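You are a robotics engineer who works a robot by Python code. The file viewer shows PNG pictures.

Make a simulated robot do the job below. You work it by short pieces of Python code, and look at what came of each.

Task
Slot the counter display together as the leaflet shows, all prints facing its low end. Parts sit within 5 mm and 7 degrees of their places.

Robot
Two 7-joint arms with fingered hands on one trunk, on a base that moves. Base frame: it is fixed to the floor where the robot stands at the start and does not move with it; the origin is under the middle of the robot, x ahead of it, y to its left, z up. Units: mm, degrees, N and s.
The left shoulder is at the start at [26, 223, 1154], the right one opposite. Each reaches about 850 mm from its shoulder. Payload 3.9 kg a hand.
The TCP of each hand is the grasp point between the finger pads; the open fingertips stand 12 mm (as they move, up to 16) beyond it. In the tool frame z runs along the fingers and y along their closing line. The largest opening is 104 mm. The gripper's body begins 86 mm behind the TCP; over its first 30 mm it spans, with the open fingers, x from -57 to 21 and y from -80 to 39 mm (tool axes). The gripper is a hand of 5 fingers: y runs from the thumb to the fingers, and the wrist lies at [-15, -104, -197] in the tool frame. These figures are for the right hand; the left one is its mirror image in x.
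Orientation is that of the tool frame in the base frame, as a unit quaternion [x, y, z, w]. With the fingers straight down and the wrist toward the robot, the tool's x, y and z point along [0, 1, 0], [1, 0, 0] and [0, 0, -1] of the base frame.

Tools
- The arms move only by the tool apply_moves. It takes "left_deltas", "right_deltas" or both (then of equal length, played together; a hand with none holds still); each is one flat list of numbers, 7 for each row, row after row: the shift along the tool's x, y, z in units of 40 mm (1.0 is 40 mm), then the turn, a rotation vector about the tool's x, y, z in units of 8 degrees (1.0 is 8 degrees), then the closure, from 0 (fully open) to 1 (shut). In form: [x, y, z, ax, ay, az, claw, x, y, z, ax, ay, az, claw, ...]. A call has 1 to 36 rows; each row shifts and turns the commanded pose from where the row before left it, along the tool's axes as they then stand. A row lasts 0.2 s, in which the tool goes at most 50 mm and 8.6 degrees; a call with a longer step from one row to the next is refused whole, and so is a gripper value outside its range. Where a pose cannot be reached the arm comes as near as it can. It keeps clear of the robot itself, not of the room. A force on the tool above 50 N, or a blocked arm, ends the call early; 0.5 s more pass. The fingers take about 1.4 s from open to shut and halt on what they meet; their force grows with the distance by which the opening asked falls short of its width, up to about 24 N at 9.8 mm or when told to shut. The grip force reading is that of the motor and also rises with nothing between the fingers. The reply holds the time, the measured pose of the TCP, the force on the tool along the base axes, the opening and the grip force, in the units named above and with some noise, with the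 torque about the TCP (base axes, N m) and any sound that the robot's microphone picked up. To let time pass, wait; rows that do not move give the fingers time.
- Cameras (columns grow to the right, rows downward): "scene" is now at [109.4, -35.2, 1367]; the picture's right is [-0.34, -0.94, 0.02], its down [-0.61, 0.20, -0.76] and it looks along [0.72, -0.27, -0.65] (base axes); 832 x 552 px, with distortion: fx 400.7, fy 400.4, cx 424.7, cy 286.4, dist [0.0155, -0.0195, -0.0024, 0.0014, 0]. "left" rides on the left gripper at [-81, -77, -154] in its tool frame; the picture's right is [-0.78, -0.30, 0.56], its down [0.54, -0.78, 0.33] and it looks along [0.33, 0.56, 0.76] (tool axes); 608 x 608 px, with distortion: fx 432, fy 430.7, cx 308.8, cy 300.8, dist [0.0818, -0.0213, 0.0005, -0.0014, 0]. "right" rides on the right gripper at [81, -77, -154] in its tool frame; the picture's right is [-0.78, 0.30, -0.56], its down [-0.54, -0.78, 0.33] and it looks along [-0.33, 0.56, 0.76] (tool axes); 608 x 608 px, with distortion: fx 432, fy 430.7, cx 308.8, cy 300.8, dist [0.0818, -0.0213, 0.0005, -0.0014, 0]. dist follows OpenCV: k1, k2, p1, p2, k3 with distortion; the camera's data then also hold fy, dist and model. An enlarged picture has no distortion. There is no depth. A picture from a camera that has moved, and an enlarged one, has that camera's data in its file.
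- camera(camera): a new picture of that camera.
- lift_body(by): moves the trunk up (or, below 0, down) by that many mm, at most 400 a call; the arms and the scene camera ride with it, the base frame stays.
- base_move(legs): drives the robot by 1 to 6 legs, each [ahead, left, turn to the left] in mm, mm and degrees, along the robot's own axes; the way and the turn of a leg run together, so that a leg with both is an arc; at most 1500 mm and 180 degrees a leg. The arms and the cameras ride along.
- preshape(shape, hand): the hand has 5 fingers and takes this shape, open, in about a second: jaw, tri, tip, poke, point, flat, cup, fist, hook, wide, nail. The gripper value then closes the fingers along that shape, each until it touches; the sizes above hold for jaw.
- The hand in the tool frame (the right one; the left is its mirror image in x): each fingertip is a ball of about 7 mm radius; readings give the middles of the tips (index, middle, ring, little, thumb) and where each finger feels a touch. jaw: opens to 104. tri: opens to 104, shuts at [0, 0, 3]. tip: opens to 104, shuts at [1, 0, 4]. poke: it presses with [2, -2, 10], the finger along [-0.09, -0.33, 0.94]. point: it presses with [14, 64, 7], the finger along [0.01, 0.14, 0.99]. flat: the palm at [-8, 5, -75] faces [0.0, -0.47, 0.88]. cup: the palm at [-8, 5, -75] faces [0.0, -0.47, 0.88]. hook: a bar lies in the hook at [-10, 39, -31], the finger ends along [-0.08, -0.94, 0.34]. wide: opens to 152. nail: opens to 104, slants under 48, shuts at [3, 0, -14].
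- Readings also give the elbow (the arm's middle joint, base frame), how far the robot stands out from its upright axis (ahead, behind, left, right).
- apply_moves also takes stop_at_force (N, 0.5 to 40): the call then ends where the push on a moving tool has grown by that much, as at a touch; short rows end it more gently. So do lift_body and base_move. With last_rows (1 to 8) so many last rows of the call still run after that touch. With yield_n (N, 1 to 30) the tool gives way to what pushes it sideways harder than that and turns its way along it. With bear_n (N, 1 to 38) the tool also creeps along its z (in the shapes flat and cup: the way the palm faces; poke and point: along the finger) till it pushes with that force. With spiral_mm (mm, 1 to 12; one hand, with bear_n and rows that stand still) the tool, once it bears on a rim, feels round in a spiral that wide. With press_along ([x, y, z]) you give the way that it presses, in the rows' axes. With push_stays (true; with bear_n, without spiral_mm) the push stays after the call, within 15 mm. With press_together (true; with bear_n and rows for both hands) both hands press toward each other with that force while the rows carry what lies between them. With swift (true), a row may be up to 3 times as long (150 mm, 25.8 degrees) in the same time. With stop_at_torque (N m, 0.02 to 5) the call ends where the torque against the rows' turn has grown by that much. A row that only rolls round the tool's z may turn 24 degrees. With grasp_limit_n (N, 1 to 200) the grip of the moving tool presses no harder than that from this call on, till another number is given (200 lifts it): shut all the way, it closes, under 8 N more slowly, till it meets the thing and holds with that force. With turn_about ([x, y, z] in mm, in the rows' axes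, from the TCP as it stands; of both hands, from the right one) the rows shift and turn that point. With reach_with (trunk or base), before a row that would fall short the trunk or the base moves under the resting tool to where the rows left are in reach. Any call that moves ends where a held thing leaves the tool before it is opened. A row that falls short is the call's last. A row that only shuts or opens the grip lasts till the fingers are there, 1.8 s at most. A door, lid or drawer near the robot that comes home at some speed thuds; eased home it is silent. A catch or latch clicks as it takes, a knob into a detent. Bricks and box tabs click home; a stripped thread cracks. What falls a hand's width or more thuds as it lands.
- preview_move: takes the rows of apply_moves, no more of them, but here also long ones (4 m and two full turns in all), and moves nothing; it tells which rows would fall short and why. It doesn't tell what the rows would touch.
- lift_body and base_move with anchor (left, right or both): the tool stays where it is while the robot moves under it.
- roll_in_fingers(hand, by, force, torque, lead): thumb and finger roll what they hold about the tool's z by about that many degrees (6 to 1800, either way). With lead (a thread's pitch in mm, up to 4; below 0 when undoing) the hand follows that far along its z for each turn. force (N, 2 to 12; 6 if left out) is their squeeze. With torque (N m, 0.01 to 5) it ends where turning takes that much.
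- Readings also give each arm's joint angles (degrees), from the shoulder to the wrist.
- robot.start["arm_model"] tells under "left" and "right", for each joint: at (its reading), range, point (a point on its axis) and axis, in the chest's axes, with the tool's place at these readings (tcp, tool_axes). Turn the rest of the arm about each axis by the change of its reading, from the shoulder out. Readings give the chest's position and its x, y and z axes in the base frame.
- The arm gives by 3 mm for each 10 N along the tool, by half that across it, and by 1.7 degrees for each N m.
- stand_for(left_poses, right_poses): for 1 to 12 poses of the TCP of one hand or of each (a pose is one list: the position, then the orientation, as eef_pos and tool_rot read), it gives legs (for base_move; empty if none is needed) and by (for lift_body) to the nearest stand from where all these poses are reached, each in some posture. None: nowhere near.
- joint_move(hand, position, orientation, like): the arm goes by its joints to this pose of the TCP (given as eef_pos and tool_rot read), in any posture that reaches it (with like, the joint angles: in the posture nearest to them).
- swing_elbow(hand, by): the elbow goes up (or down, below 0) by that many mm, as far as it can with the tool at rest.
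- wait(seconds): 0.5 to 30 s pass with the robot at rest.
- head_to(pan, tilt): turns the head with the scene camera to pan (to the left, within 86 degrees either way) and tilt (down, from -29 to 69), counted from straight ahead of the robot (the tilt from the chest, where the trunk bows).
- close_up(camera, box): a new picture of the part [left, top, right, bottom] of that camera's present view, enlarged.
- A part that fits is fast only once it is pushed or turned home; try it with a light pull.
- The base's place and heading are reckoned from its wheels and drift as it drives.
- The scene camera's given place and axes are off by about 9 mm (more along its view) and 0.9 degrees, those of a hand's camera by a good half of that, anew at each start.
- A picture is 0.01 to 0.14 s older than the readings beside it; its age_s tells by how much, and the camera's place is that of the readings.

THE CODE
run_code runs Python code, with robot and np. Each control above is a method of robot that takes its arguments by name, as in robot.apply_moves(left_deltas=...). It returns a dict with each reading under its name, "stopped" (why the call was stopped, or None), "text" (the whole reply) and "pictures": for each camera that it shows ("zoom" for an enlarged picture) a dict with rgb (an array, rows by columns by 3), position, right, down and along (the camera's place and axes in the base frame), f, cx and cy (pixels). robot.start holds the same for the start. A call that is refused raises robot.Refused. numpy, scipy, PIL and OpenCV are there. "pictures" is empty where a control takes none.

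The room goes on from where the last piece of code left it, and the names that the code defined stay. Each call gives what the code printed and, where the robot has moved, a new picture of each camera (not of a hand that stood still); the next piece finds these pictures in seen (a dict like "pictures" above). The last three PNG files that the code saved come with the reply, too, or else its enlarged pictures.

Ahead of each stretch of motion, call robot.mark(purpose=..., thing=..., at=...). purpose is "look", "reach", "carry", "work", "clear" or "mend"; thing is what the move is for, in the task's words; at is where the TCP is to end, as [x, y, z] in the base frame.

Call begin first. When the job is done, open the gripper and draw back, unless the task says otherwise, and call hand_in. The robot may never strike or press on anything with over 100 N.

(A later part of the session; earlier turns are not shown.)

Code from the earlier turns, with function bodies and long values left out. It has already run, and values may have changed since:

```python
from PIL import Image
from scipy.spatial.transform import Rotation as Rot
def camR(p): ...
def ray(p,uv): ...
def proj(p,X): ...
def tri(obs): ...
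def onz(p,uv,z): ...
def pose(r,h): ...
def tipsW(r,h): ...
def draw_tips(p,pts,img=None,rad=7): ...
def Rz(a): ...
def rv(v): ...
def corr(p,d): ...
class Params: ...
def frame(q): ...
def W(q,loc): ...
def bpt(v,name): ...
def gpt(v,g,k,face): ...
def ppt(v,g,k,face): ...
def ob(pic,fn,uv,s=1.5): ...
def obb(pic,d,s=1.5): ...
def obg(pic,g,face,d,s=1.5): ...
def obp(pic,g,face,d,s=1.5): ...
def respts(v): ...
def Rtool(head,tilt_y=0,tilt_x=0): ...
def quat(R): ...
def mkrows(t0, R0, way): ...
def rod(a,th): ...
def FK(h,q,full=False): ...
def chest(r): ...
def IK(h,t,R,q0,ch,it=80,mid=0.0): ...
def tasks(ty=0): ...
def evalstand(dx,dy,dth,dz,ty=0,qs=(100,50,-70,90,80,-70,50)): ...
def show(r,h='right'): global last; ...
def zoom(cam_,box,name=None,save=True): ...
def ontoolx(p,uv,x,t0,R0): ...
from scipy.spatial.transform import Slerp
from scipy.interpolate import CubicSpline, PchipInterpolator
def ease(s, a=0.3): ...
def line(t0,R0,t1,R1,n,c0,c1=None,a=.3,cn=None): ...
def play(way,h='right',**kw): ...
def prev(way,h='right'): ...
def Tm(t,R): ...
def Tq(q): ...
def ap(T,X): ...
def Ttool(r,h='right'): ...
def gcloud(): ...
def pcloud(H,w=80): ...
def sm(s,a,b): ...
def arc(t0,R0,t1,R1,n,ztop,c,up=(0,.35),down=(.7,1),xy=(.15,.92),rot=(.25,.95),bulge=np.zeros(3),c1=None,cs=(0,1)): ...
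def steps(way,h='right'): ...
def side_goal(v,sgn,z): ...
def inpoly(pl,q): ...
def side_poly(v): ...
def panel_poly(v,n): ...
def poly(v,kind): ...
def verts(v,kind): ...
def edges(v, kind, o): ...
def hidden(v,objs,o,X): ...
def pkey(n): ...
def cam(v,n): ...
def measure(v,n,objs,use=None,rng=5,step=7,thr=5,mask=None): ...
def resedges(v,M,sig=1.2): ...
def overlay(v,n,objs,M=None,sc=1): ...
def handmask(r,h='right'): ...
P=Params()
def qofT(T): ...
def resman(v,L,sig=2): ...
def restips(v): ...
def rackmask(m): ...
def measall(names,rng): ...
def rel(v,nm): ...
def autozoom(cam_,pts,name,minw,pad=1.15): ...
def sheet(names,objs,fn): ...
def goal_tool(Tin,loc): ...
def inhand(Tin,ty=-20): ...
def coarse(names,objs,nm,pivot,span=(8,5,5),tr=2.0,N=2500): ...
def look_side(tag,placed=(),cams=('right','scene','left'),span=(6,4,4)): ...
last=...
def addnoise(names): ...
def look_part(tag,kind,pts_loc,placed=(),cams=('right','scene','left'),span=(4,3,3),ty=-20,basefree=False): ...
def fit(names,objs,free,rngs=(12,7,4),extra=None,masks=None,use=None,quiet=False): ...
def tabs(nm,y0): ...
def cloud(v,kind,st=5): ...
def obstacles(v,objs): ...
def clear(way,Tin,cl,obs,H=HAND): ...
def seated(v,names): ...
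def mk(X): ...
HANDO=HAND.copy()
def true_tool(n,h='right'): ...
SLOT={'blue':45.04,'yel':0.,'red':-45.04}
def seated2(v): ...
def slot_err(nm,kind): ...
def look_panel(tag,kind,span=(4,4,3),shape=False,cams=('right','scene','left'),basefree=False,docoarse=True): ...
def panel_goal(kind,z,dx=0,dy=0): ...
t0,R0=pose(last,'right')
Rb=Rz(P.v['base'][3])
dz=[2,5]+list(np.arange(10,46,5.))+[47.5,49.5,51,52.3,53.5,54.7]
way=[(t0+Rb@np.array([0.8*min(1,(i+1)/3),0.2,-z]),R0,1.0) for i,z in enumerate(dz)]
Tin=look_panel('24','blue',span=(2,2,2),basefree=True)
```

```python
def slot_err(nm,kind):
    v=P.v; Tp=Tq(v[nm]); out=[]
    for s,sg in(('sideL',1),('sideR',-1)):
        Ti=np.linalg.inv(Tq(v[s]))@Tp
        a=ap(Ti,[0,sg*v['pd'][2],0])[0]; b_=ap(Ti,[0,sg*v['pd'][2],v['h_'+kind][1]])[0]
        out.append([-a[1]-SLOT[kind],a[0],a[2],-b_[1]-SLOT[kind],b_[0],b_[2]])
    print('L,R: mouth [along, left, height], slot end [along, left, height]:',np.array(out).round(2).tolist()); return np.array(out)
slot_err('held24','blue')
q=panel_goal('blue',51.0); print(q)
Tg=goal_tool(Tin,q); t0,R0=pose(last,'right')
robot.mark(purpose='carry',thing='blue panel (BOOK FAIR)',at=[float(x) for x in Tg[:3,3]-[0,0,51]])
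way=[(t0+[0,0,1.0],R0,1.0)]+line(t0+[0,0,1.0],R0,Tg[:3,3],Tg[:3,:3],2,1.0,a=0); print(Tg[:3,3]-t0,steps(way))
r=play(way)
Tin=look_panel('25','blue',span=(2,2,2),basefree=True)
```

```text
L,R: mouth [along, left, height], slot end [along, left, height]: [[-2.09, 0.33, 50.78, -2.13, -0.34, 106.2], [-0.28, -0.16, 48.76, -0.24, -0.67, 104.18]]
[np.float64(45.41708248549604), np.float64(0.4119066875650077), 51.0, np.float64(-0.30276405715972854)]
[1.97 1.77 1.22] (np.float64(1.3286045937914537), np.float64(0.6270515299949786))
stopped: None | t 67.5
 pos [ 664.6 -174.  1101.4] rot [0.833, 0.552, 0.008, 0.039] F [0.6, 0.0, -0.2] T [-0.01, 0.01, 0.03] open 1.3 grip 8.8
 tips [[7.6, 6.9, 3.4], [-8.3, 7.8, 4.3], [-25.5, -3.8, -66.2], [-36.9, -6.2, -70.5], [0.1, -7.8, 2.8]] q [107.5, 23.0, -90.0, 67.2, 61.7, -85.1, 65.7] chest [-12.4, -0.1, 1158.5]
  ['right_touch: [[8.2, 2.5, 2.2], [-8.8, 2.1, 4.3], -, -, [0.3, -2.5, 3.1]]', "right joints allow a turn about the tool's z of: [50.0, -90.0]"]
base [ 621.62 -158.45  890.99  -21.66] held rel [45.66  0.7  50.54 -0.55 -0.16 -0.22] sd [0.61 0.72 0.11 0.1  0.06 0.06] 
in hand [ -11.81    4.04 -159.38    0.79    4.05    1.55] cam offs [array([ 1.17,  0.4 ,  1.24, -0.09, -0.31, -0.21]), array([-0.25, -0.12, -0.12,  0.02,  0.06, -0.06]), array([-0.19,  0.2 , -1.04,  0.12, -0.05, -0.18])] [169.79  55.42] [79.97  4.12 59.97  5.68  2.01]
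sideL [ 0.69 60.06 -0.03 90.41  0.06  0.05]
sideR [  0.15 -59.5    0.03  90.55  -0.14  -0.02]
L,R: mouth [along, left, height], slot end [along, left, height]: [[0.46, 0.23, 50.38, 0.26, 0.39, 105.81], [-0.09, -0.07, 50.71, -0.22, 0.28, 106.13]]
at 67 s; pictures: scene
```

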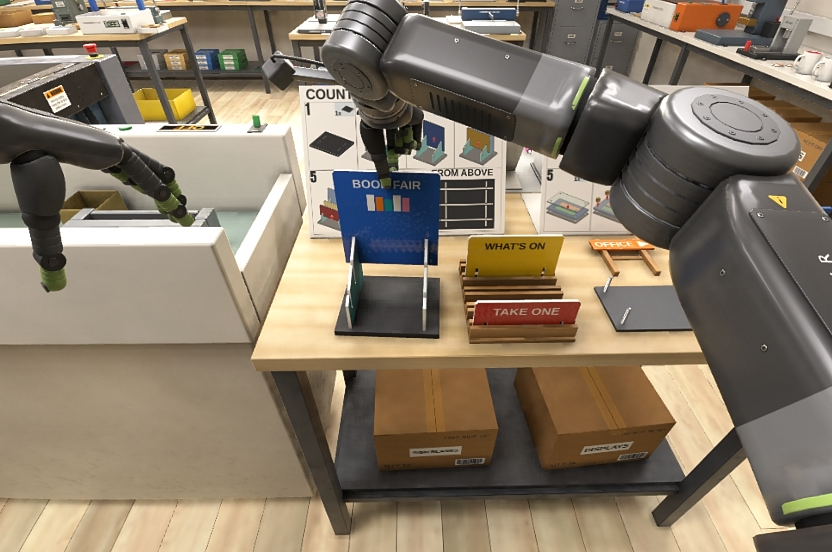

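```python
t0,R0=pose(last,'right'); Rb=Rz(P.v['base'][3])
dz=[2,5]+list(np.arange(10,46,5.))+[47.5,49.5,51,52.3,53.5,54.7]
way=[(t0+Rb@np.array([0,-0.6*min(1,(i+1)/4),-z]),R0,1.0) for i,z in enumerate(dz)]
r=play(way,stop_at_force=4); print(pose(last,'right')[0]-t0)
Tin=look_panel('26','blue',span=(2,2,2),basefree=True)
```

```text
stopped: stopped in row 16 (right hand): the force on the tool changed by as much as was asked; the commanded pose now lies on the row's line, as far along as the tool got | t 71.2
 pos [ 663.7 -175.7 1049.8] rot [0.834, 0.551, 0.008, 0.039] F [-0.1, 0.7, 2.0] T [0.01, 0.0, 0.01] open 0.0 grip 9.4
 tips [[7.6, 6.9, 3.4], [-8.3, 7.8, 4.3], [-25.5, -3.8, -66.2], [-36.9, -6.2, -70.5], [0.4, -8.0, 3.9]] q [102.6, 24.7, -90.8, 70.8, 58.1, -82.5, 69.5] chest [-12.7, -0.1, 1158.5]
  ['right_touch: [[8.0, 1.4, 2.8], [-9.6, 2.3, 4.3], -, -, [0.0, -3.3, 3.9]]', "right joints allow a turn about the tool's z of: [60.0, -100.0]", "stopped in row 16 (right hand): the force on the tool changed by as much as was asked; the commanded pose now lies on the row's line, as far along as the tool got"]
[ -0.9  -1.7 -51.6]
base [ 621.5  -158.44  890.99  -21.71] held rel [45.78 -0.13 -0.34 -0.28 -0.03  0.02] sd [0.7  0.74 0.18 0.12 0.13 0.07] 
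in hand [ -11.56    5.01 -158.65    1.17    4.17    1.8 ] cam offs [array([ 0.59,  0.29,  0.93, -0.05, -0.2 , -0.05]), array([-0.3 , -0.09,  0.51,  0.01,  0.05, -0.06]), array([ 0.32,  0.42, -0.86,  0.15, -0.1 , -0.16])] [169.79  55.42] [79.97  4.12 59.97  5.68  2.01]
sideL [ 0.68 60.02  0.02 90.37 -0.08  0.03]
sideR [  0.12 -59.3    0.01  90.61  -0.58   0.01]
L,R: mouth [along, left, height], slot end [along, left, height]: [[0.36, -0.47, -0.32, 0.3, -0.41, 55.11], [0.31, -1.28, -0.35, 0.28, -0.74, 55.07]]
at 71 s; pictures: scene, right
```

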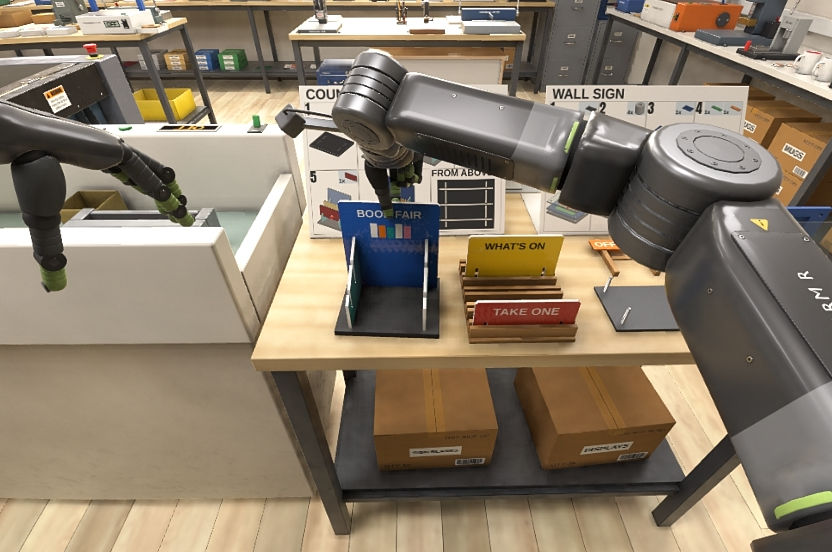

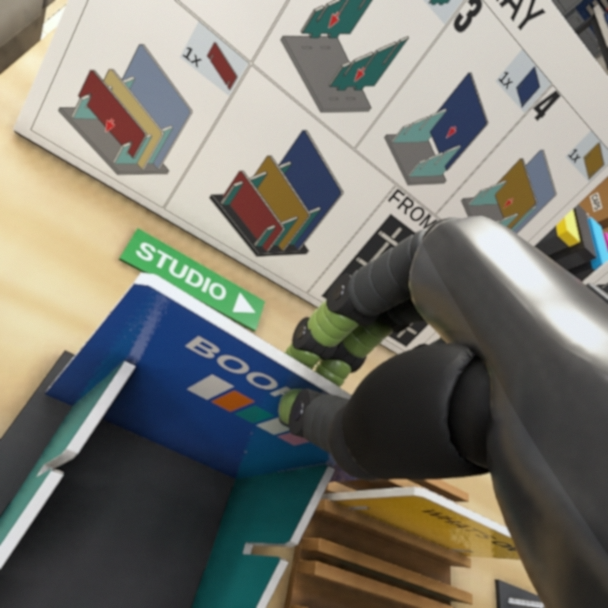

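```python
P.add('blueP',P.v['held26'],[2,2,2,1.5,3,1]); PLACED=[('sideL','side'),('sideR','side'),('blueP','blue')]
v=P.v
ytop=W(v['yel'],[0,0,v['h_yel'][0]]); print(ytop,v['h_yel'],v['h_red'])
gy=ytop+Rz(-18.3)@np.array([0.0,0,-7.5]); Ry=Rtool(-18.3,0,-4.3)
t0,R0=pose(last,'right'); ta=t0+[0,0,35]
robot.mark(purpose='clear',thing='blue panel (BOOK FAIR)',at=[float(x) for x in ta])
r=play([(t0,R0,.8)]+line(t0,R0,ta,R0,3,.8))
t0,R0=pose(last,'right')
way=arc(t0,R0,gy,Ry,14,t0[2]+6,.8,up=(0,.2),down=(.35,1),xy=(.0,.72),rot=(.0,.7),c1=.75,cs=(0,.3))
obs=obstacles(v,PLACED+[('red','red'),('yel','yel')])
cl=clear(way,None,None,obs,HANDO); print(steps(way),cl)
assert min(c[1] for c in cl)>=15
robot.mark(purpose='reach',thing="yellow panel (WHAT'S ON)",at=[float(x) for x in gy])
r=play(way)
def rackcheck(tag,kind,others):
    zoom('scene',[445,215,595,345],'s'+tag,save=False); zoom('right',[60,200,400,540],'r'+tag,save=False); zoom('right',[0,260,348,608],'r'+tag+'b',save=False)
    objs=[(kind,kind)]+others
    for n,_ in objs: P.add(n,P.v[n],[1,1,.7,.4,.6,.1])
    fit(['s'+tag,'r'+tag,'r'+tag+'b'],objs,[o[0] for o in objs],rngs=(10,6,4),masks=rackmask(handmask(last)))
    Ti=np.linalg.inv(true_tool('r'+tag))@Tq(P.v[kind])
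    print(P.v[kind],'top centre in tool',ap(Ti,[0,0,P.v['h_'+kind][0]]),inhand(Ti,0),P.v[pkey('r'+tag)])
    sheet(['r'+tag,'s'+tag],objs,'ov'+tag); return Ti
Ti=rackcheck('27','yel',[('red','red')])
```

```text
[ 598.82 -374.67  996.13] [106.59  40.05] [67.29 28.  ]
stopped: None | t 73.6
 pos [ 662.8 -174.6 1086. ] rot [0.834, 0.551, 0.007, 0.039] F [-0.3, 0.6, -0.1] T [0.01, 0.01, 0.0] open 21.6 grip 0.1
 tips [[7.5, 17.1, 4.0], [-8.9, 18.2, 3.7], [-24.7, -6.9, -54.8], [-35.9, -8.2, -62.0], [0.3, -18.8, 2.7]] q [105.2, 23.8, -88.9, 68.8, 59.6, -85.1, 66.7] chest [-12.6, -0.1, 1158.5]
  ["right joints allow a turn about the tool's z of: [60.0, -90.0]"]
(np.float64(31.169259430739405), np.float64(0.6613835657420566)) [(0, 29), (0, 31), (0, 31), (0, 30), (0, 40), (0, 58), (0, 79), (0, 66), (0, 50), (0, 35), (0, 22), (0, 17), (0, 17), (0, 17)]
stopped: None | t 77.3
 pos [ 600.2 -375.8  987.2] rot [0.809, 0.586, 0.023, 0.03] F [0.9, 0.0, 0.5] T [0.03, 0.01, 0.0] open 24.6 grip 0.1
 tips [[8.3, 20.1, 4.1], [-8.5, 20.4, 4.6], [-24.7, -6.9, -54.8], [-35.9, -8.2, -62.0], [-0.7, -21.2, 3.1]] q [95.0, 58.7, -89.8, 90.1, 57.7, -66.3, 56.3] chest [-12.9, -1.5, 1161.3]
  ["right joints allow a turn about the tool's z of: [120.0, -110.0]"]
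{'s27:yel': (100, 0.29), 's27:red': (79, 0.1), 'r27:yel': (33, 0.06), 'r27b:yel': (33, 0.09)}
[ 599.03 -374.93  889.4   -18.28    0.29    0.03] top centre in tool [[ 0.75 -0.74 -9.2 ]] [ -9.83   0.53 -97.    -0.15   4.89  -0.13] [-0.07  0.57  0.57  0.23  0.11  0.08]
at 77 s; pictures: scene, right, ov27.png
```

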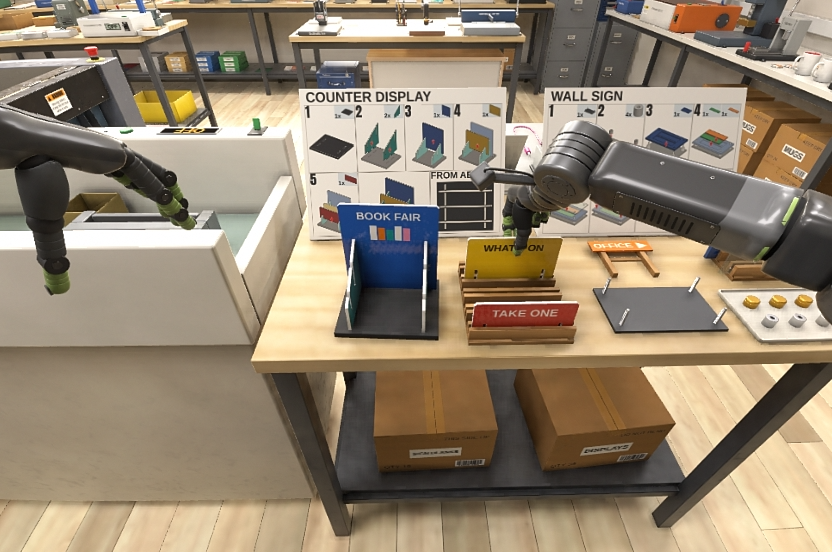

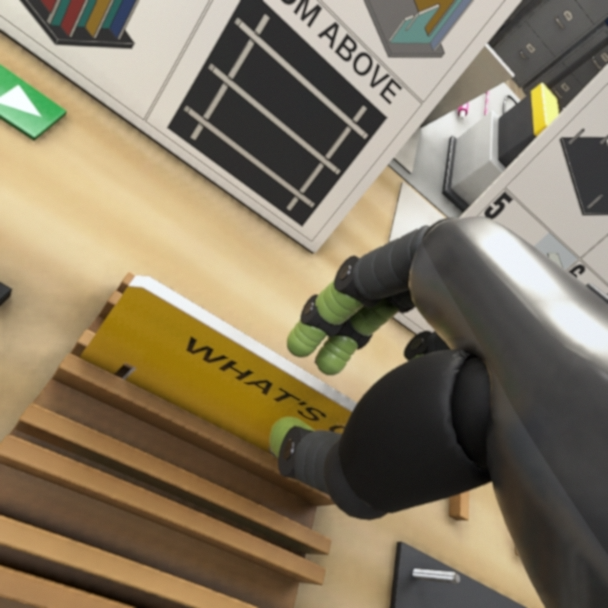

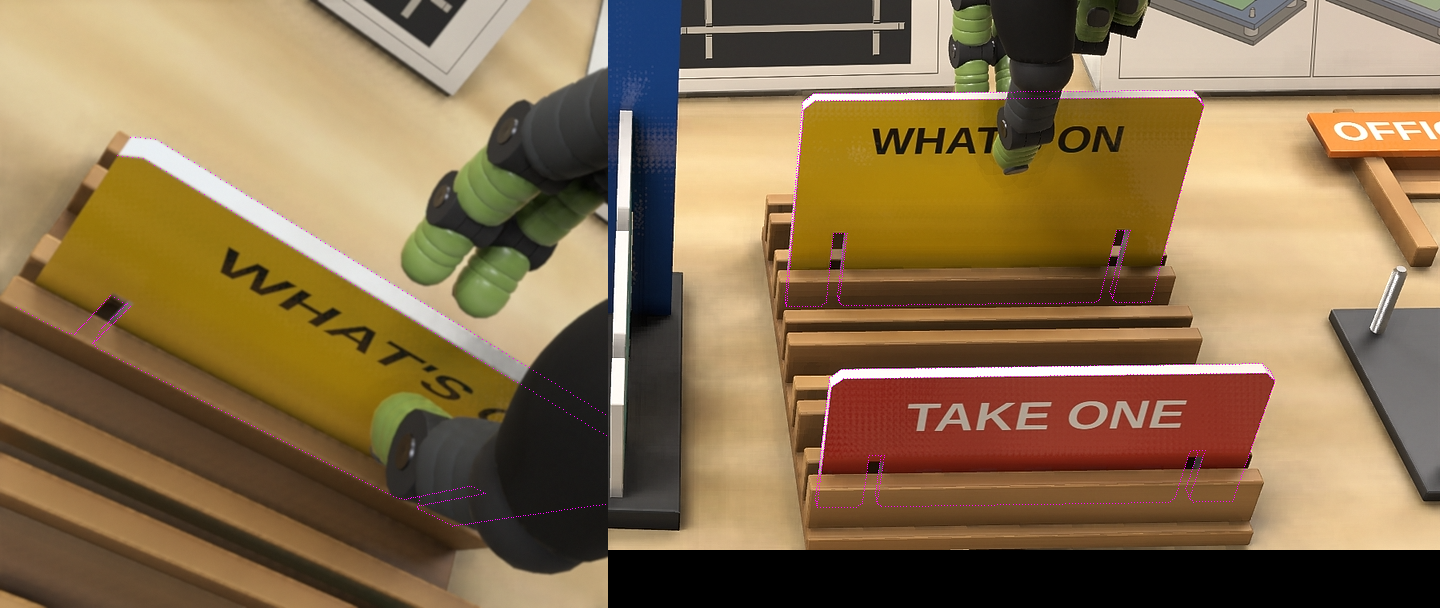

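```python
t0,R0=pose(last,'right'); tg=t0+R0@np.array([0,-.5,0])+[0,0,.8]
r=play([(tg,R0,.85)]+[(tg,R0,1.0)]*6,grasp_limit_n=9)
v=P.v
# rack floor is at the blue panel's true bottom: re-reference the other panels to it
for k,H,sh in(('yel',108.3,41.6),('red',70.3,27.7)):
    top=W(v[k],[0,0,v['h_'+k][0]]); q=v[k].copy(); q[2]=top[2]-H; P.add(k,q,[1,1,.7,.4,.6,.1]); P.add('h_'+k,[H,sh],[3,2])
Tin=np.linalg.inv(Ttool(last))@Tq(v['yel']); print(inhand(Tin,0))
def spline(pts,R0,R1,n,c,rot=(.2,.95)):
    pts=np.array(pts); d=np.r_[0,np.cumsum(np.linalg.norm(np.diff(pts,axis=0),axis=1))]; f=PchipInterpolator(d,pts); sl=Slerp([0,1],Rot.from_matrix([R0,R1]))
    ss=ease(np.arange(1,n+1)/n,.25); return [(f(s*d[-1]),sl(float(sm(s,*rot))).as_matrix(),c) for s in np.minimum(ss,1)]
Tg=goal_tool(Tin,panel_goal('yel',99)); t0,R0=pose(last,'right'); Rb=Rz(v['base'][3]); te=Tg[:3,3]
loc=lambda x,y,z: np.r_[(te+Rb@np.array([x,y,0]))[:2],te[2]+z]
print(Rb.T@(t0-te))
way=spline([t0,t0+[0,0,40],loc(40,-205,-22),loc(2,-170,3),loc(-12,-100,9),loc(-9,-35,8),te],R0,Tg[:3,:3],17,1.0)
obs=obstacles(v,PLACED+[('red','red')])
cl=clear(way,Tin,cloud(v,'yel'),obs); print(steps(way),cl); prev(way)
```

```text
stopped: None | t 80.3
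 pos [ 600.  -374.1  988.7] rot [0.809, 0.586, 0.024, 0.03] F [0.1, -0.1, -0.2] T [0.01, 0.02, -0.05] open 1.3 grip 9.1
 tips [[8.5, 6.0, 3.9], [-8.5, 6.9, 3.4], [-24.4, -7.6, -63.7], [-35.8, -6.1, -69.8], [-0.3, -8.5, 3.0]] q [95.0, 58.6, -89.8, 90.2, 57.7, -66.5, 56.5] chest [-12.8, -1.5, 1161.3]
  ['left_mean force: [-0.24, -0.13, 0.07]', 'right_mean force: [-0.23, 0.01, 0.2]', 'right_touch: [[9.0, 2.6, 3.7], [-8.1, 1.3, 3.1], -, -, [0.0, -3.4, 2.7]]', "right joints allow a turn about the tool's z of: [120.0, -110.0]"]
[  -8.41   -1.47 -100.65   -0.12    4.69   -0.19]
[  59.22 -209.53 -102.3 ]
(np.float64(26.98584002062043), np.float64(0.5808472888404551)) [(50, 114), (50, 117), (50, 120), (50, 120), (47, 117), (44, 111), (43, 102), (32, 91), (23, 77), (26, 66), (27, 60), (27, 60), (25, 58), (22, 54), (17, 49), (14, 46), (14, 44)]
every row is in reach
right fingertips at the last pose, as now bent (base frame): [[632.0, -152.0, 1086.0], [626.0, -169.0, 1087.0], [602.0, -176.0, 1153.0], [598.0, -187.0, 1158.0], [614.0, -155.0, 1086.0]]
at 80 s; pictures: scene, right
```

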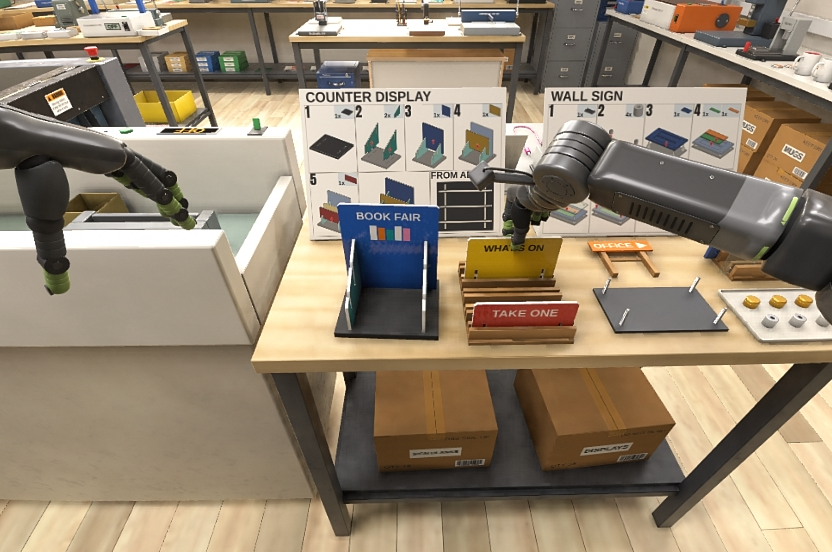

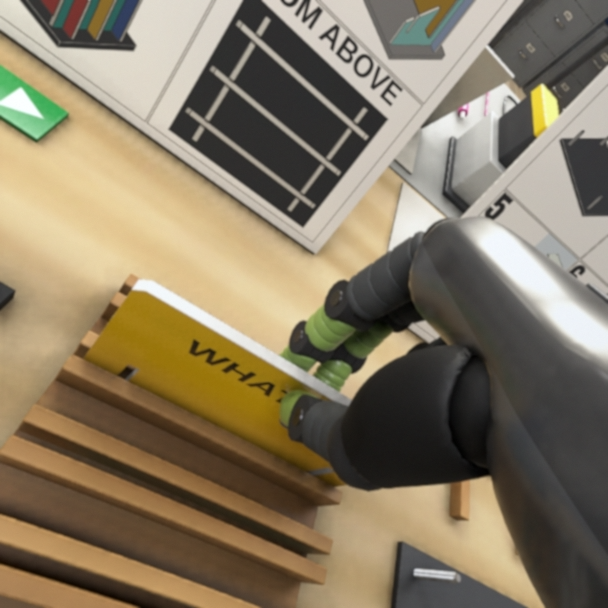

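```python
robot.mark(purpose='carry',thing="yellow panel (WHAT'S ON)",at=[float(x) for x in te-[0,0,99]])
r=play(way)
Tin=look_panel('28','yel',span=(3,3,3),shape=True,basefree=True)
```

```text
stopped: None | t 84.8
 pos [ 622.9 -157.4 1090.5] rot [0.828, 0.559, 0.024, 0.035] F [0.9, 1.0, 0.5] T [-0.02, 0.03, 0.01] open 0.9 grip 9.0
 tips [[8.5, 6.0, 3.9], [-9.1, 7.2, 4.2], [-24.7, -4.5, -66.4], [-37.4, -5.4, -71.1], [-0.3, -8.5, 3.0]] q [105.9, 27.9, -87.7, 81.8, 59.7, -88.7, 73.9] chest [-12.5, 0.4, 1158.3]
  ['right_touch: [[9.3, 1.0, 3.6], [-9.1, 1.7, 3.0], -, -, [0.9, -3.2, 2.8]]', "right joints allow a turn about the tool's z of: [80.0, -120.0]"]
base [ 621.46 -158.08  890.99  -21.7 ] held rel [ 0.36  1.69 98.88  1.39  0.17  0.55] sd [0.59 0.64 0.1  0.1  0.1  0.06] 
in hand [  -9.26    0.45 -100.2     1.65    5.04    0.66] cam offs [array([ 1.21,  0.9 , -0.83, -0.11, -0.14, -0.21]), array([-0.53, -0.29,  0.34, -0.02,  0.04, -0.06]), array([ 0.36, -0.15,  0.42,  0.08, -0.03, -0.2 ])] [107.82  41.45] [79.95  3.99 59.96  5.6   2.13]
sideL [ 0.75 59.96 -0.02 90.28  0.    0.01]
sideR [  0.26 -59.35  -0.03  90.59  -0.48  -0.05]
blueP [45.53 -0.12 -0.3  -0.3  -0.01 -0.03]
L,R: mouth [along, left, height], slot end [along, left, height]: [[-1.86, 1.68, 99.48, -1.74, 1.28, 140.92], [1.65, 1.91, 98.31, 1.82, 1.86, 139.76]]
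at 85 s; pictures: scene, right
```

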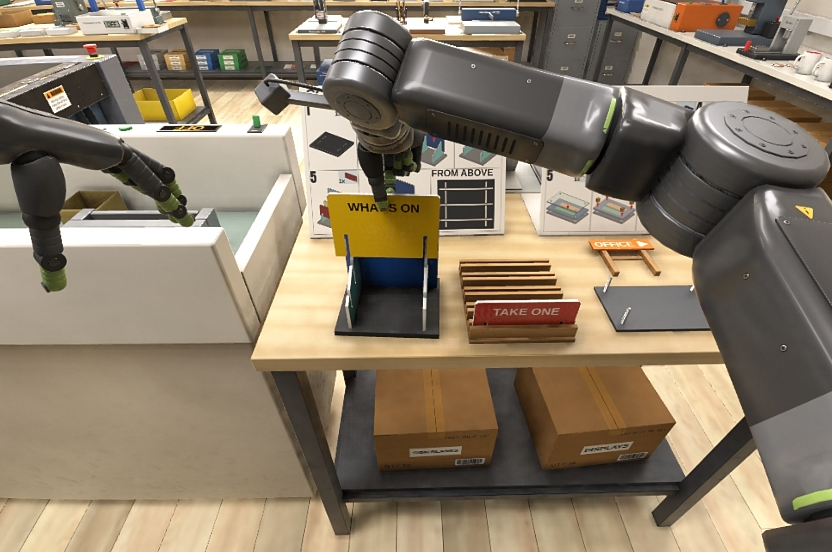

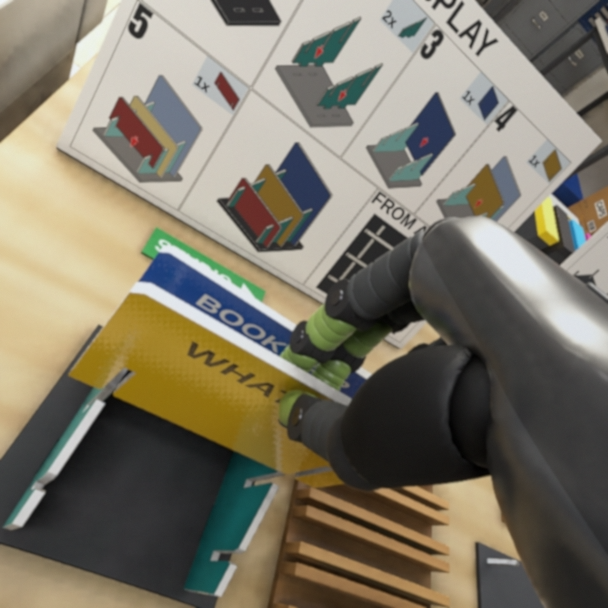

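View /workdir/runs/start0/ov28.png

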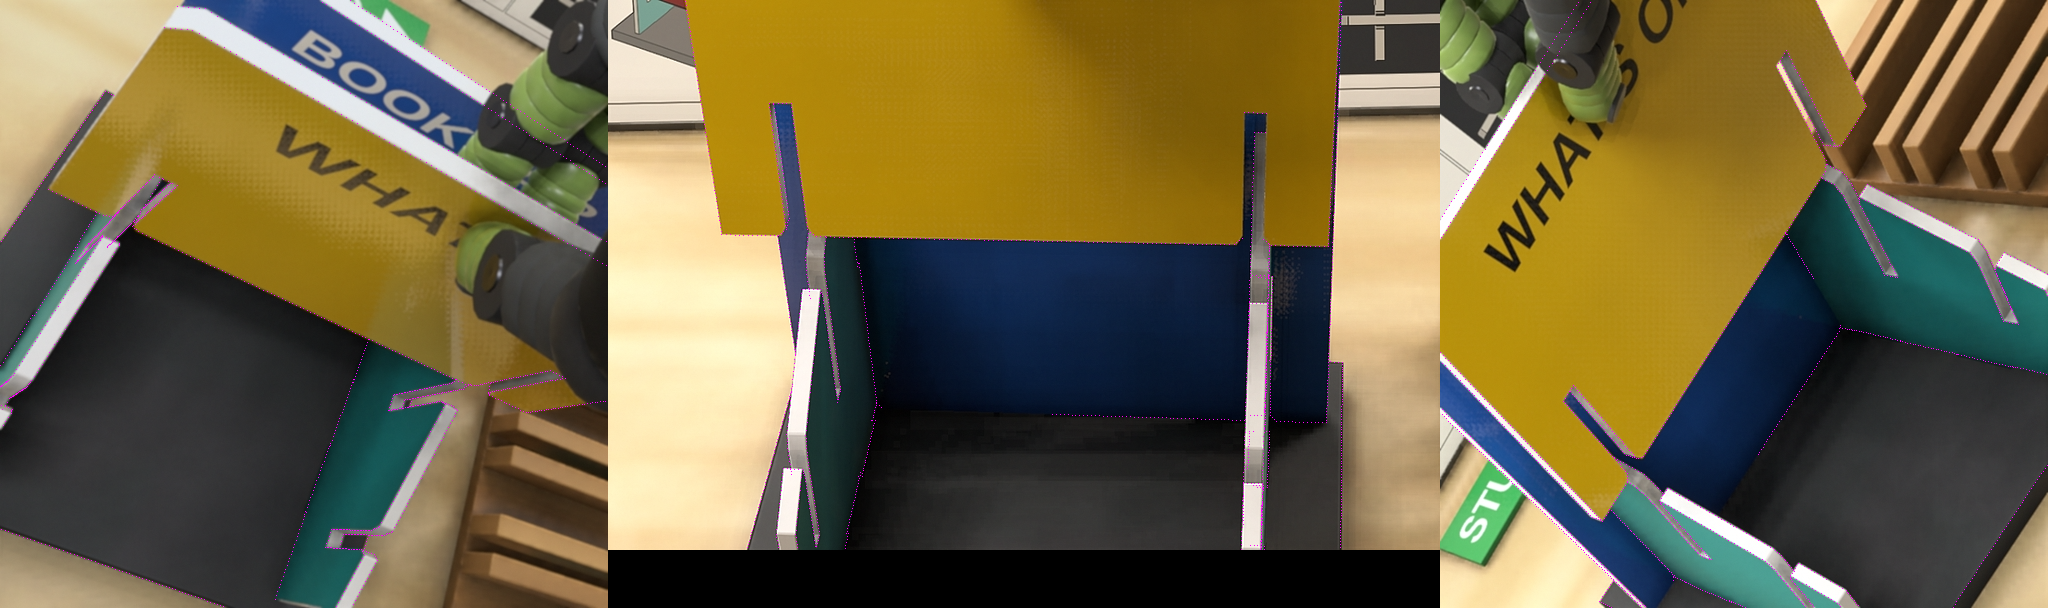

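```python
def panel_T(kind,z,phi=0.,lam=0.,dx=0,dy=0):
    q=panel_goal(kind,z,dx,dy); sh=P.v['h_'+kind][1]
    q=[q[0]-sh*np.sin(np.radians(phi)),q[1],q[2],q[3],phi,0]
    T=goal_tool(Tin,q)
    if lam: 
        pv=np.array([0,-.8,3.5]); R=rv([lam,0,0]); T=T@Tm(pv-R@pv,R)
    return T
t0,R0=pose(last,'right')
T1=panel_T('yel',91,-2.2); way=line(t0,R0,T1[:3,3],T1[:3,:3],3,1.0,a=0)
for z in list(np.arange(86,50,-5.))+[47.5]:
    T=panel_T('yel',z,-2.2); way.append((T[:3,3],T[:3,:3],1.0))
print(steps(way))
r=play(way,stop_at_force=3.5)
Tin=look_panel('29','yel',span=(2,2,2),basefree=True)
```

```text
(np.float64(5.0), np.float64(0.9827517040625827))
stopped: None | t 87.7
 pos [ 619.4 -156.4 1038. ] rot [0.834, 0.548, 0.03, 0.056] F [0.3, 1.0, -0.3] T [-0.01, 0.03, -0.03] open 0.7 grip 9.0
 tips [[8.5, 6.0, 3.9], [-8.5, 6.7, 4.5], [-24.7, -4.5, -66.4], [-37.4, -5.4, -71.1], [-0.3, -8.5, 3.0]] q [102.3, 28.9, -91.6, 86.9, 54.1, -86.8, 81.2] chest [-12.8, 0.7, 1157.5]
  ['right_touch: [[8.8, 0.7, 3.7], [-8.0, 1.7, 2.5], -, -, [0.3, -2.8, 3.1]]', "right joints allow a turn about the tool's z of: [90.0, -130.0]"]
base [ 621.41 -157.91  890.99  -21.79] held rel [ 2.51 -0.44 47.69  0.58 -2.59 -0.03] sd [0.59 0.65 0.1  0.1  0.06 0.06] 
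in hand [ -7.62   0.17 -99.16   2.19   4.64   0.89] cam offs [array([-0.07,  0.16,  0.96,  0.01, -0.19, -0.06]), array([-0.43, -0.25,  0.21, -0.02,  0.04,  0.01]), array([ 0.67, -0.35,  0.03,  0.06, -0.08, -0.16])] [107.82  41.45] [79.95  3.99 59.96  5.6   2.13]
sideL [ 0.79 59.82  0.   90.29  0.01  0.05]
sideR [  0.54 -59.42  -0.04  90.72  -0.54  -0.14]
blueP [43.32  0.56  1.69 -0.71 -1.82 -0.18]
L,R: mouth [along, left, height], slot end [along, left, height]: [[1.07, -0.31, 47.65, -0.84, -0.3, 89.05], [2.68, -0.56, 47.77, 0.91, -0.14, 89.17]]
at 88 s; pictures: scene, right
```

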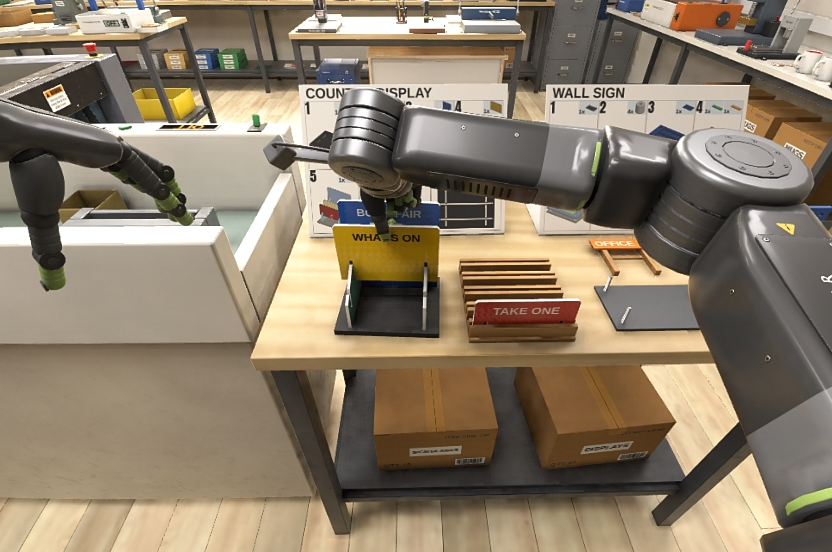

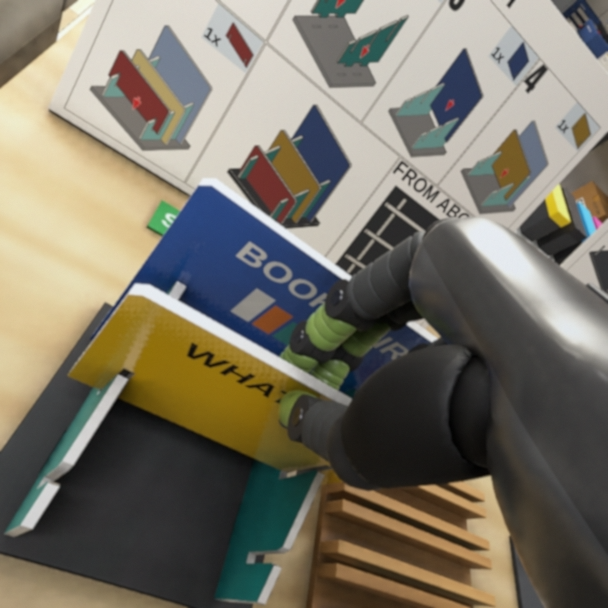

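```python
def absq(loc): return qofT(Tq(P.v['base'])@Tq(loc))
P.add('blueP',absq([45.55,-.12,-.2,-.3,0,0]),[1,1,1,.5,.5,.3])
objs=[('base','base'),('held29','yel')]+PLACED
Image.fromarray(np.hstack([overlay(P.v,'r29p',objs)[:550],overlay(P.v,'s29p',objs)])).save('c29.png')
```

```text
at 88 s; pictures: c29.png
```

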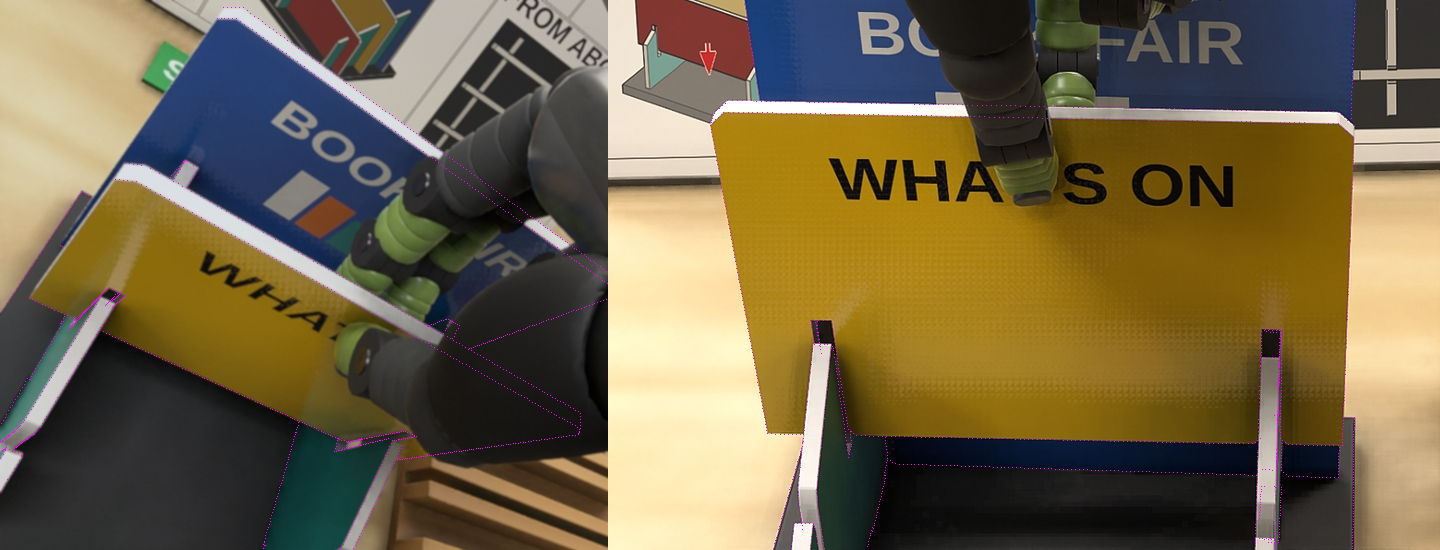

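```python
FIX={'blueP':np.array([45.55,-.12,-.2,-.3,0,0])}
def seated2(v): return np.concatenate([[rel(v,n)[2]/.08,rel(v,n)[5]/.08,rel(v,n)[0]/.6] for n in('sideL','sideR')]+[(rel(v,n)-q)/np.array([.1,.1,.05,.05,.05,.02]) for n,q in FIX.items()])
prof=[(47,-2.4,0),(44.5,-2.4,0),(41.5,-2.4,0),(38,-2.1,-.4),(34.5,-1.5,-1.8),(31,-.9,-3.6),(27,-.4,-5.5),(22,0,-7.5),(17,0,-9),(12,0,-10),(7,0,-10),(3.5,0,-10),(1.5,0,-10),(0,0,-10),(-1.3,0,-10),(-2.6,0,-10),(-3.8,0,-10),(-5,0,-10)]
way=[]
for z,ph,la in prof:
    T=panel_T('yel',z,ph,la,dx=.2); way.append((T[:3,3],T[:3,:3],1.0))
Bi=np.linalg.inv(Tq(P.v['base']))
print([ (ap(Bi@Tm(t,R),[[-9,44,-27],[0,39,-86],[-9,42,-45]])[:,0]).round(1).tolist() for t,R,c in way[::2]]); print(steps(way)); prev(way)
t0,R0=pose(last,'right')
robot.mark(purpose='carry',thing="yellow panel (WHAT'S ON)",at=[float(x) for x in way[13][0]])
r=play(way,stop_at_force=4); print(pose(last,'right')[0]-t0)
Tin=np.linalg.inv(Ttool(last))@Tq(absq(panel_goal('yel',max(0,47.7+(pose(last,'right')[0]-t0)[2]))+[0,0]))
Tin=look_panel('30','yel',span=(2,2,2),basefree=True)
```

```text
[[37.9, 26.1, 33.7], [37.9, 26.1, 33.7], [38.2, 25.5, 33.7], [37.6, 22.2, 32.3], [35.8, 17.4, 29.6], [35.1, 15.8, 28.6], [35.1, 15.8, 28.6], [35.1, 15.8, 28.6], [35.1, 15.8, 28.6]]
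(np.float64(5.001804383683012), np.float64(1.6004021518582006))
every row is in reach
right fingertips at the last pose, as now bent (base frame): [[632.0, -153.0, 983.0], [626.0, -169.0, 983.0], [594.0, -172.0, 1048.0], [587.0, -182.0, 1053.0], [615.0, -155.0, 980.0]]
stopped: stopped in row 18 (right hand): the force on the tool changed by as much as was asked; the commanded pose now lies on the row's line, as far along as the tool got | t 91.8
 pos [ 620.9 -158.3  990.1] rot [0.832, 0.539, 0.067, 0.11] F [0.0, 0.7, 1.8] T [0.06, 0.01, 0.01] open 2.9 grip 9.2
 tips [[8.5, 6.0, 3.9], [-8.5, 6.7, 4.5], [-24.7, -4.5, -66.4], [-37.4, -5.4, -71.1], [1.1, -9.0, 1.6]] q [97.6, 29.5, -96.6, 92.3, 41.9, -84.9, 91.1] chest [-13.1, 0.9, 1158.0]
  ['right_touch: [[9.5, 2.6, 3.3], [-8.4, 1.5, 1.8], -, -, [0.9, -2.9, 3.9]]', "right joints allow a turn about the tool's z of: [100.0, -150.0]", "stopped in row 18 (right hand): the force on the tool changed by as much as was asked; the commanded pose now lies on the row's line, as far along as the tool got"]
[  1.5  -1.9 -47.9]
base [ 621.62 -157.99  890.99  -21.97] held rel [ 0.93 -0.36 -0.39  0.04 -0.04  0.06] sd [0.62 0.66 0.17 0.11 0.14 0.06] 
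in hand [-23.98   0.96 -96.56   2.32  14.73   1.06] cam offs [array([-0.19,  0.33,  0.67, -0.05, -0.09, -0.06]), array([-0.14,  0.17,  0.28, -0.01,  0.  ,  0.03]), array([ 0.42,  0.27, -0.14,  0.09, -0.02, -0.15])] [107.82  41.45] [79.95  3.99 59.96  5.6   2.13]
sideL [ 0.59 59.85  0.03 90.38 -0.04  0.04]
sideR [  0.74 -59.38   0.01  90.58  -0.52  -0.04]
blueP [45.46 -0.2  -0.22 -0.27 -0.02  0.  ]
L,R: mouth [along, left, height], slot end [along, left, height]: [[0.31, -0.25, -0.35, 0.25, -0.26, 41.1], [0.23, -0.94, -0.45, 0.22, -0.61, 40.99]]
at 92 s; pictures: scene, right
```

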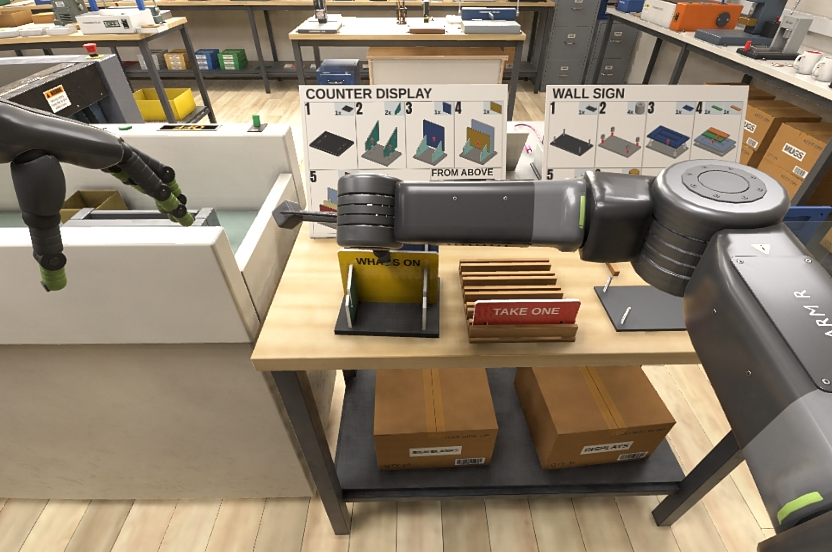

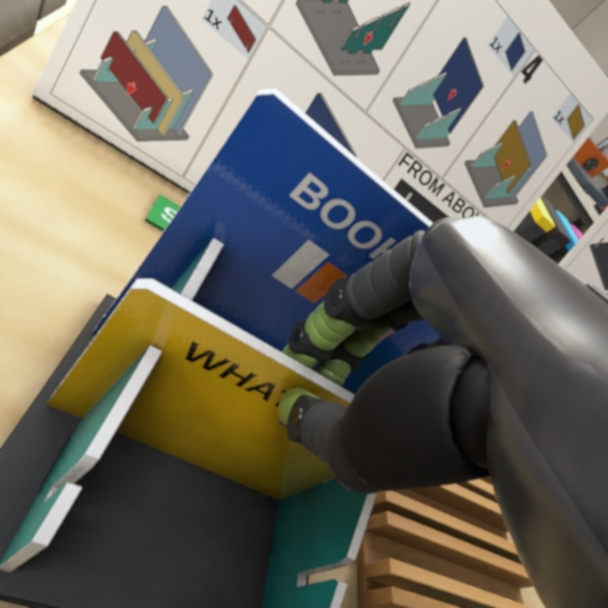

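```python
P.add('yelP',P.v['held30'],[2,2,2,1.5,3,1]); PLACED=[('sideL','side'),('sideR','side'),('blueP','blue'),('yelP','yel')]
FIX['yelP']=np.array([.8,-.3,-.25,0,0,0])
v=P.v; Rb=Rz(v['base'][3])
rtop=W(v['red'],[0,0,v['h_red'][0]]); print(rtop)
gr=rtop+np.array([0,0,-7]); Rr=Rtool(-18.3,0,-4.3)
t0,R0=pose(last,'right'); ts=t0+Rb@np.array([-.8,0,0]); ta=ts+[0,0,32]
robot.mark(purpose='clear',thing="yellow panel (WHAT'S ON)",at=[float(x) for x in ta])
r=play([(t0,R0,.87)]+line(ts,R0,ta,R0,3,.87))
```

```text
[ 485.31 -337.04  958.4 ]
stopped: None | t 93.9
 pos [ 621.5 -159.5 1022.6] rot [0.833, 0.538, 0.066, 0.11] F [-0.4, 0.8, 0.3] T [0.0, -0.02, 0.01] open 11.6 grip 0.0
 tips [[8.7, 14.6, 4.2], [-8.8, 13.8, 3.4], [-25.0, -7.1, -55.9], [-36.4, -8.2, -61.8], [0.3, -15.5, 2.4]] q [100.1, 29.7, -94.3, 92.3, 44.3, -87.0, 88.3] chest [-13.0, 0.8, 1158.0]
  ["right joints allow a turn about the tool's z of: [100.0, -150.0]"]
at 94 s; pictures: scene, right
```

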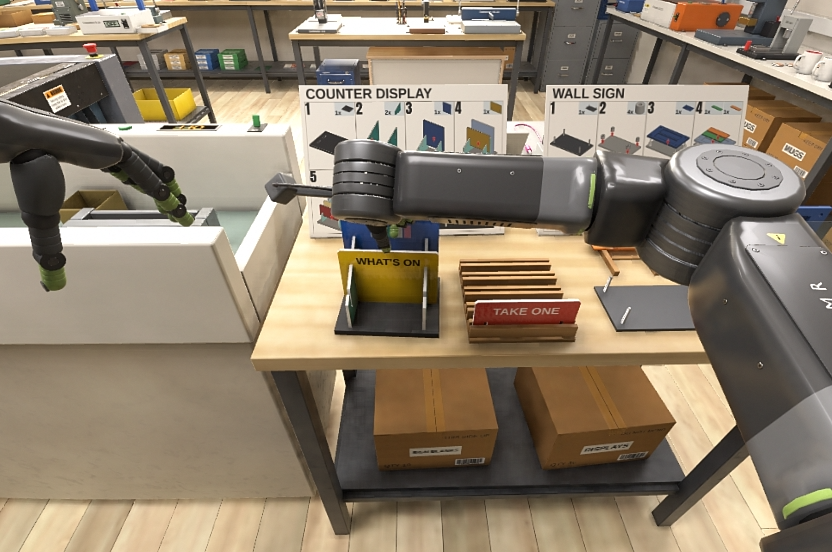

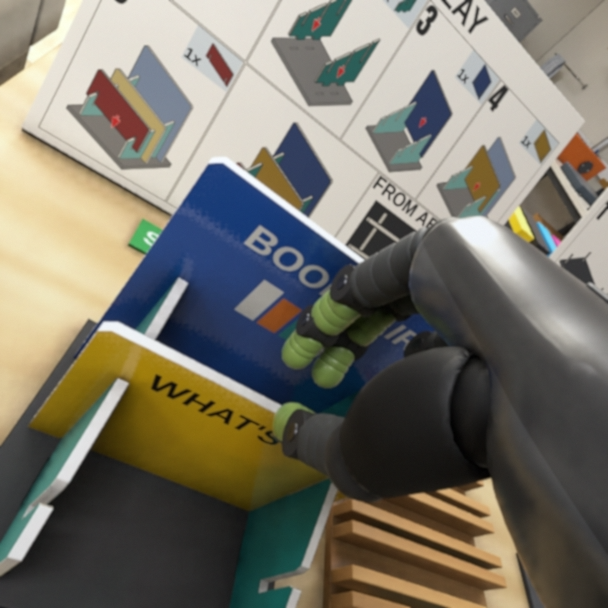

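```python
t0,R0=pose(last,'right'); print(Rb.T@(gr-t0))
pts=[t0,t0+Rb@np.array([-22,-12,6]),t0+Rb@np.array([-48,-110,0]),gr+Rb@np.array([2,12,45]),gr+[0,0,20],gr]
way=spline(pts,R0,Rr,15,.87,rot=(.25,.8))
way=[(t,R,.87+(.75-.87)*np.clip((i-3)/4,0,1)) for i,(t,R,c) in enumerate(way)]
obs=obstacles(v,PLACED+[('red','red')])
cl=clear(way,None,None,obs,HANDO); print(steps(way),cl); prev(way)
assert min(c[1] for c in cl[1:])>=14
robot.mark(purpose='reach',thing='red panel (TAKE ONE)',at=[float(x) for x in gr])
r=play(way)
Ti=rackcheck('31','red',[])
```

```text
[ -59.87 -215.6   -71.2 ]
(np.float64(27.564670793996328), np.float64(2.870267449107213)) [(0, 14), (0, 24), (0, 31), (0, 34), (0, 37), (0, 38), (0, 45), (0, 56), (0, 51), (0, 46), (0, 38), (0, 24), (0, 17), (0, 17), (0, 17)]
every row is in reach
right fingertips at the last pose, as now bent (base frame): [[501.0, -333.0, 948.0], [496.0, -349.0, 948.0], [467.0, -356.0, 1006.0], [462.0, -366.0, 1012.0], [471.0, -331.0, 947.0]]
stopped: None | t 98.0
 pos [ 485.1 -335.3  951.6] rot [0.81, 0.585, 0.022, 0.031] F [-0.1, -0.1, 0.3] T [-0.05, -0.01, -0.02] open 22.9 grip 0.0
 tips [[8.5, 19.8, 4.1], [-9.2, 19.9, 4.0], [-25.0, -7.1, -55.9], [-36.4, -8.2, -61.8], [0.2, -21.6, 3.6]] q [96.5, 70.5, -96.9, 119.5, 49.5, -72.4, 75.0] chest [-13.1, -0.5, 1157.9]
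  ["right joints allow a turn about the tool's z of: [110.0, -220.0]"]
{'s31:red': (65, 0.07), 'r31:red': (29, 0.09), 'r31b:red': (29, 0.11)}
[ 485.5  -336.97  888.09  -18.29   -0.11    0.05] top centre in tool [[-1.16  1.36 -6.91]] [ -3.77  -0.95 -63.2    0.     4.19   0.17] [ 0.05  0.2   0.27 -0.04  0.02 -0.09]
at 98 s; pictures: scene, right, ov31.png
```

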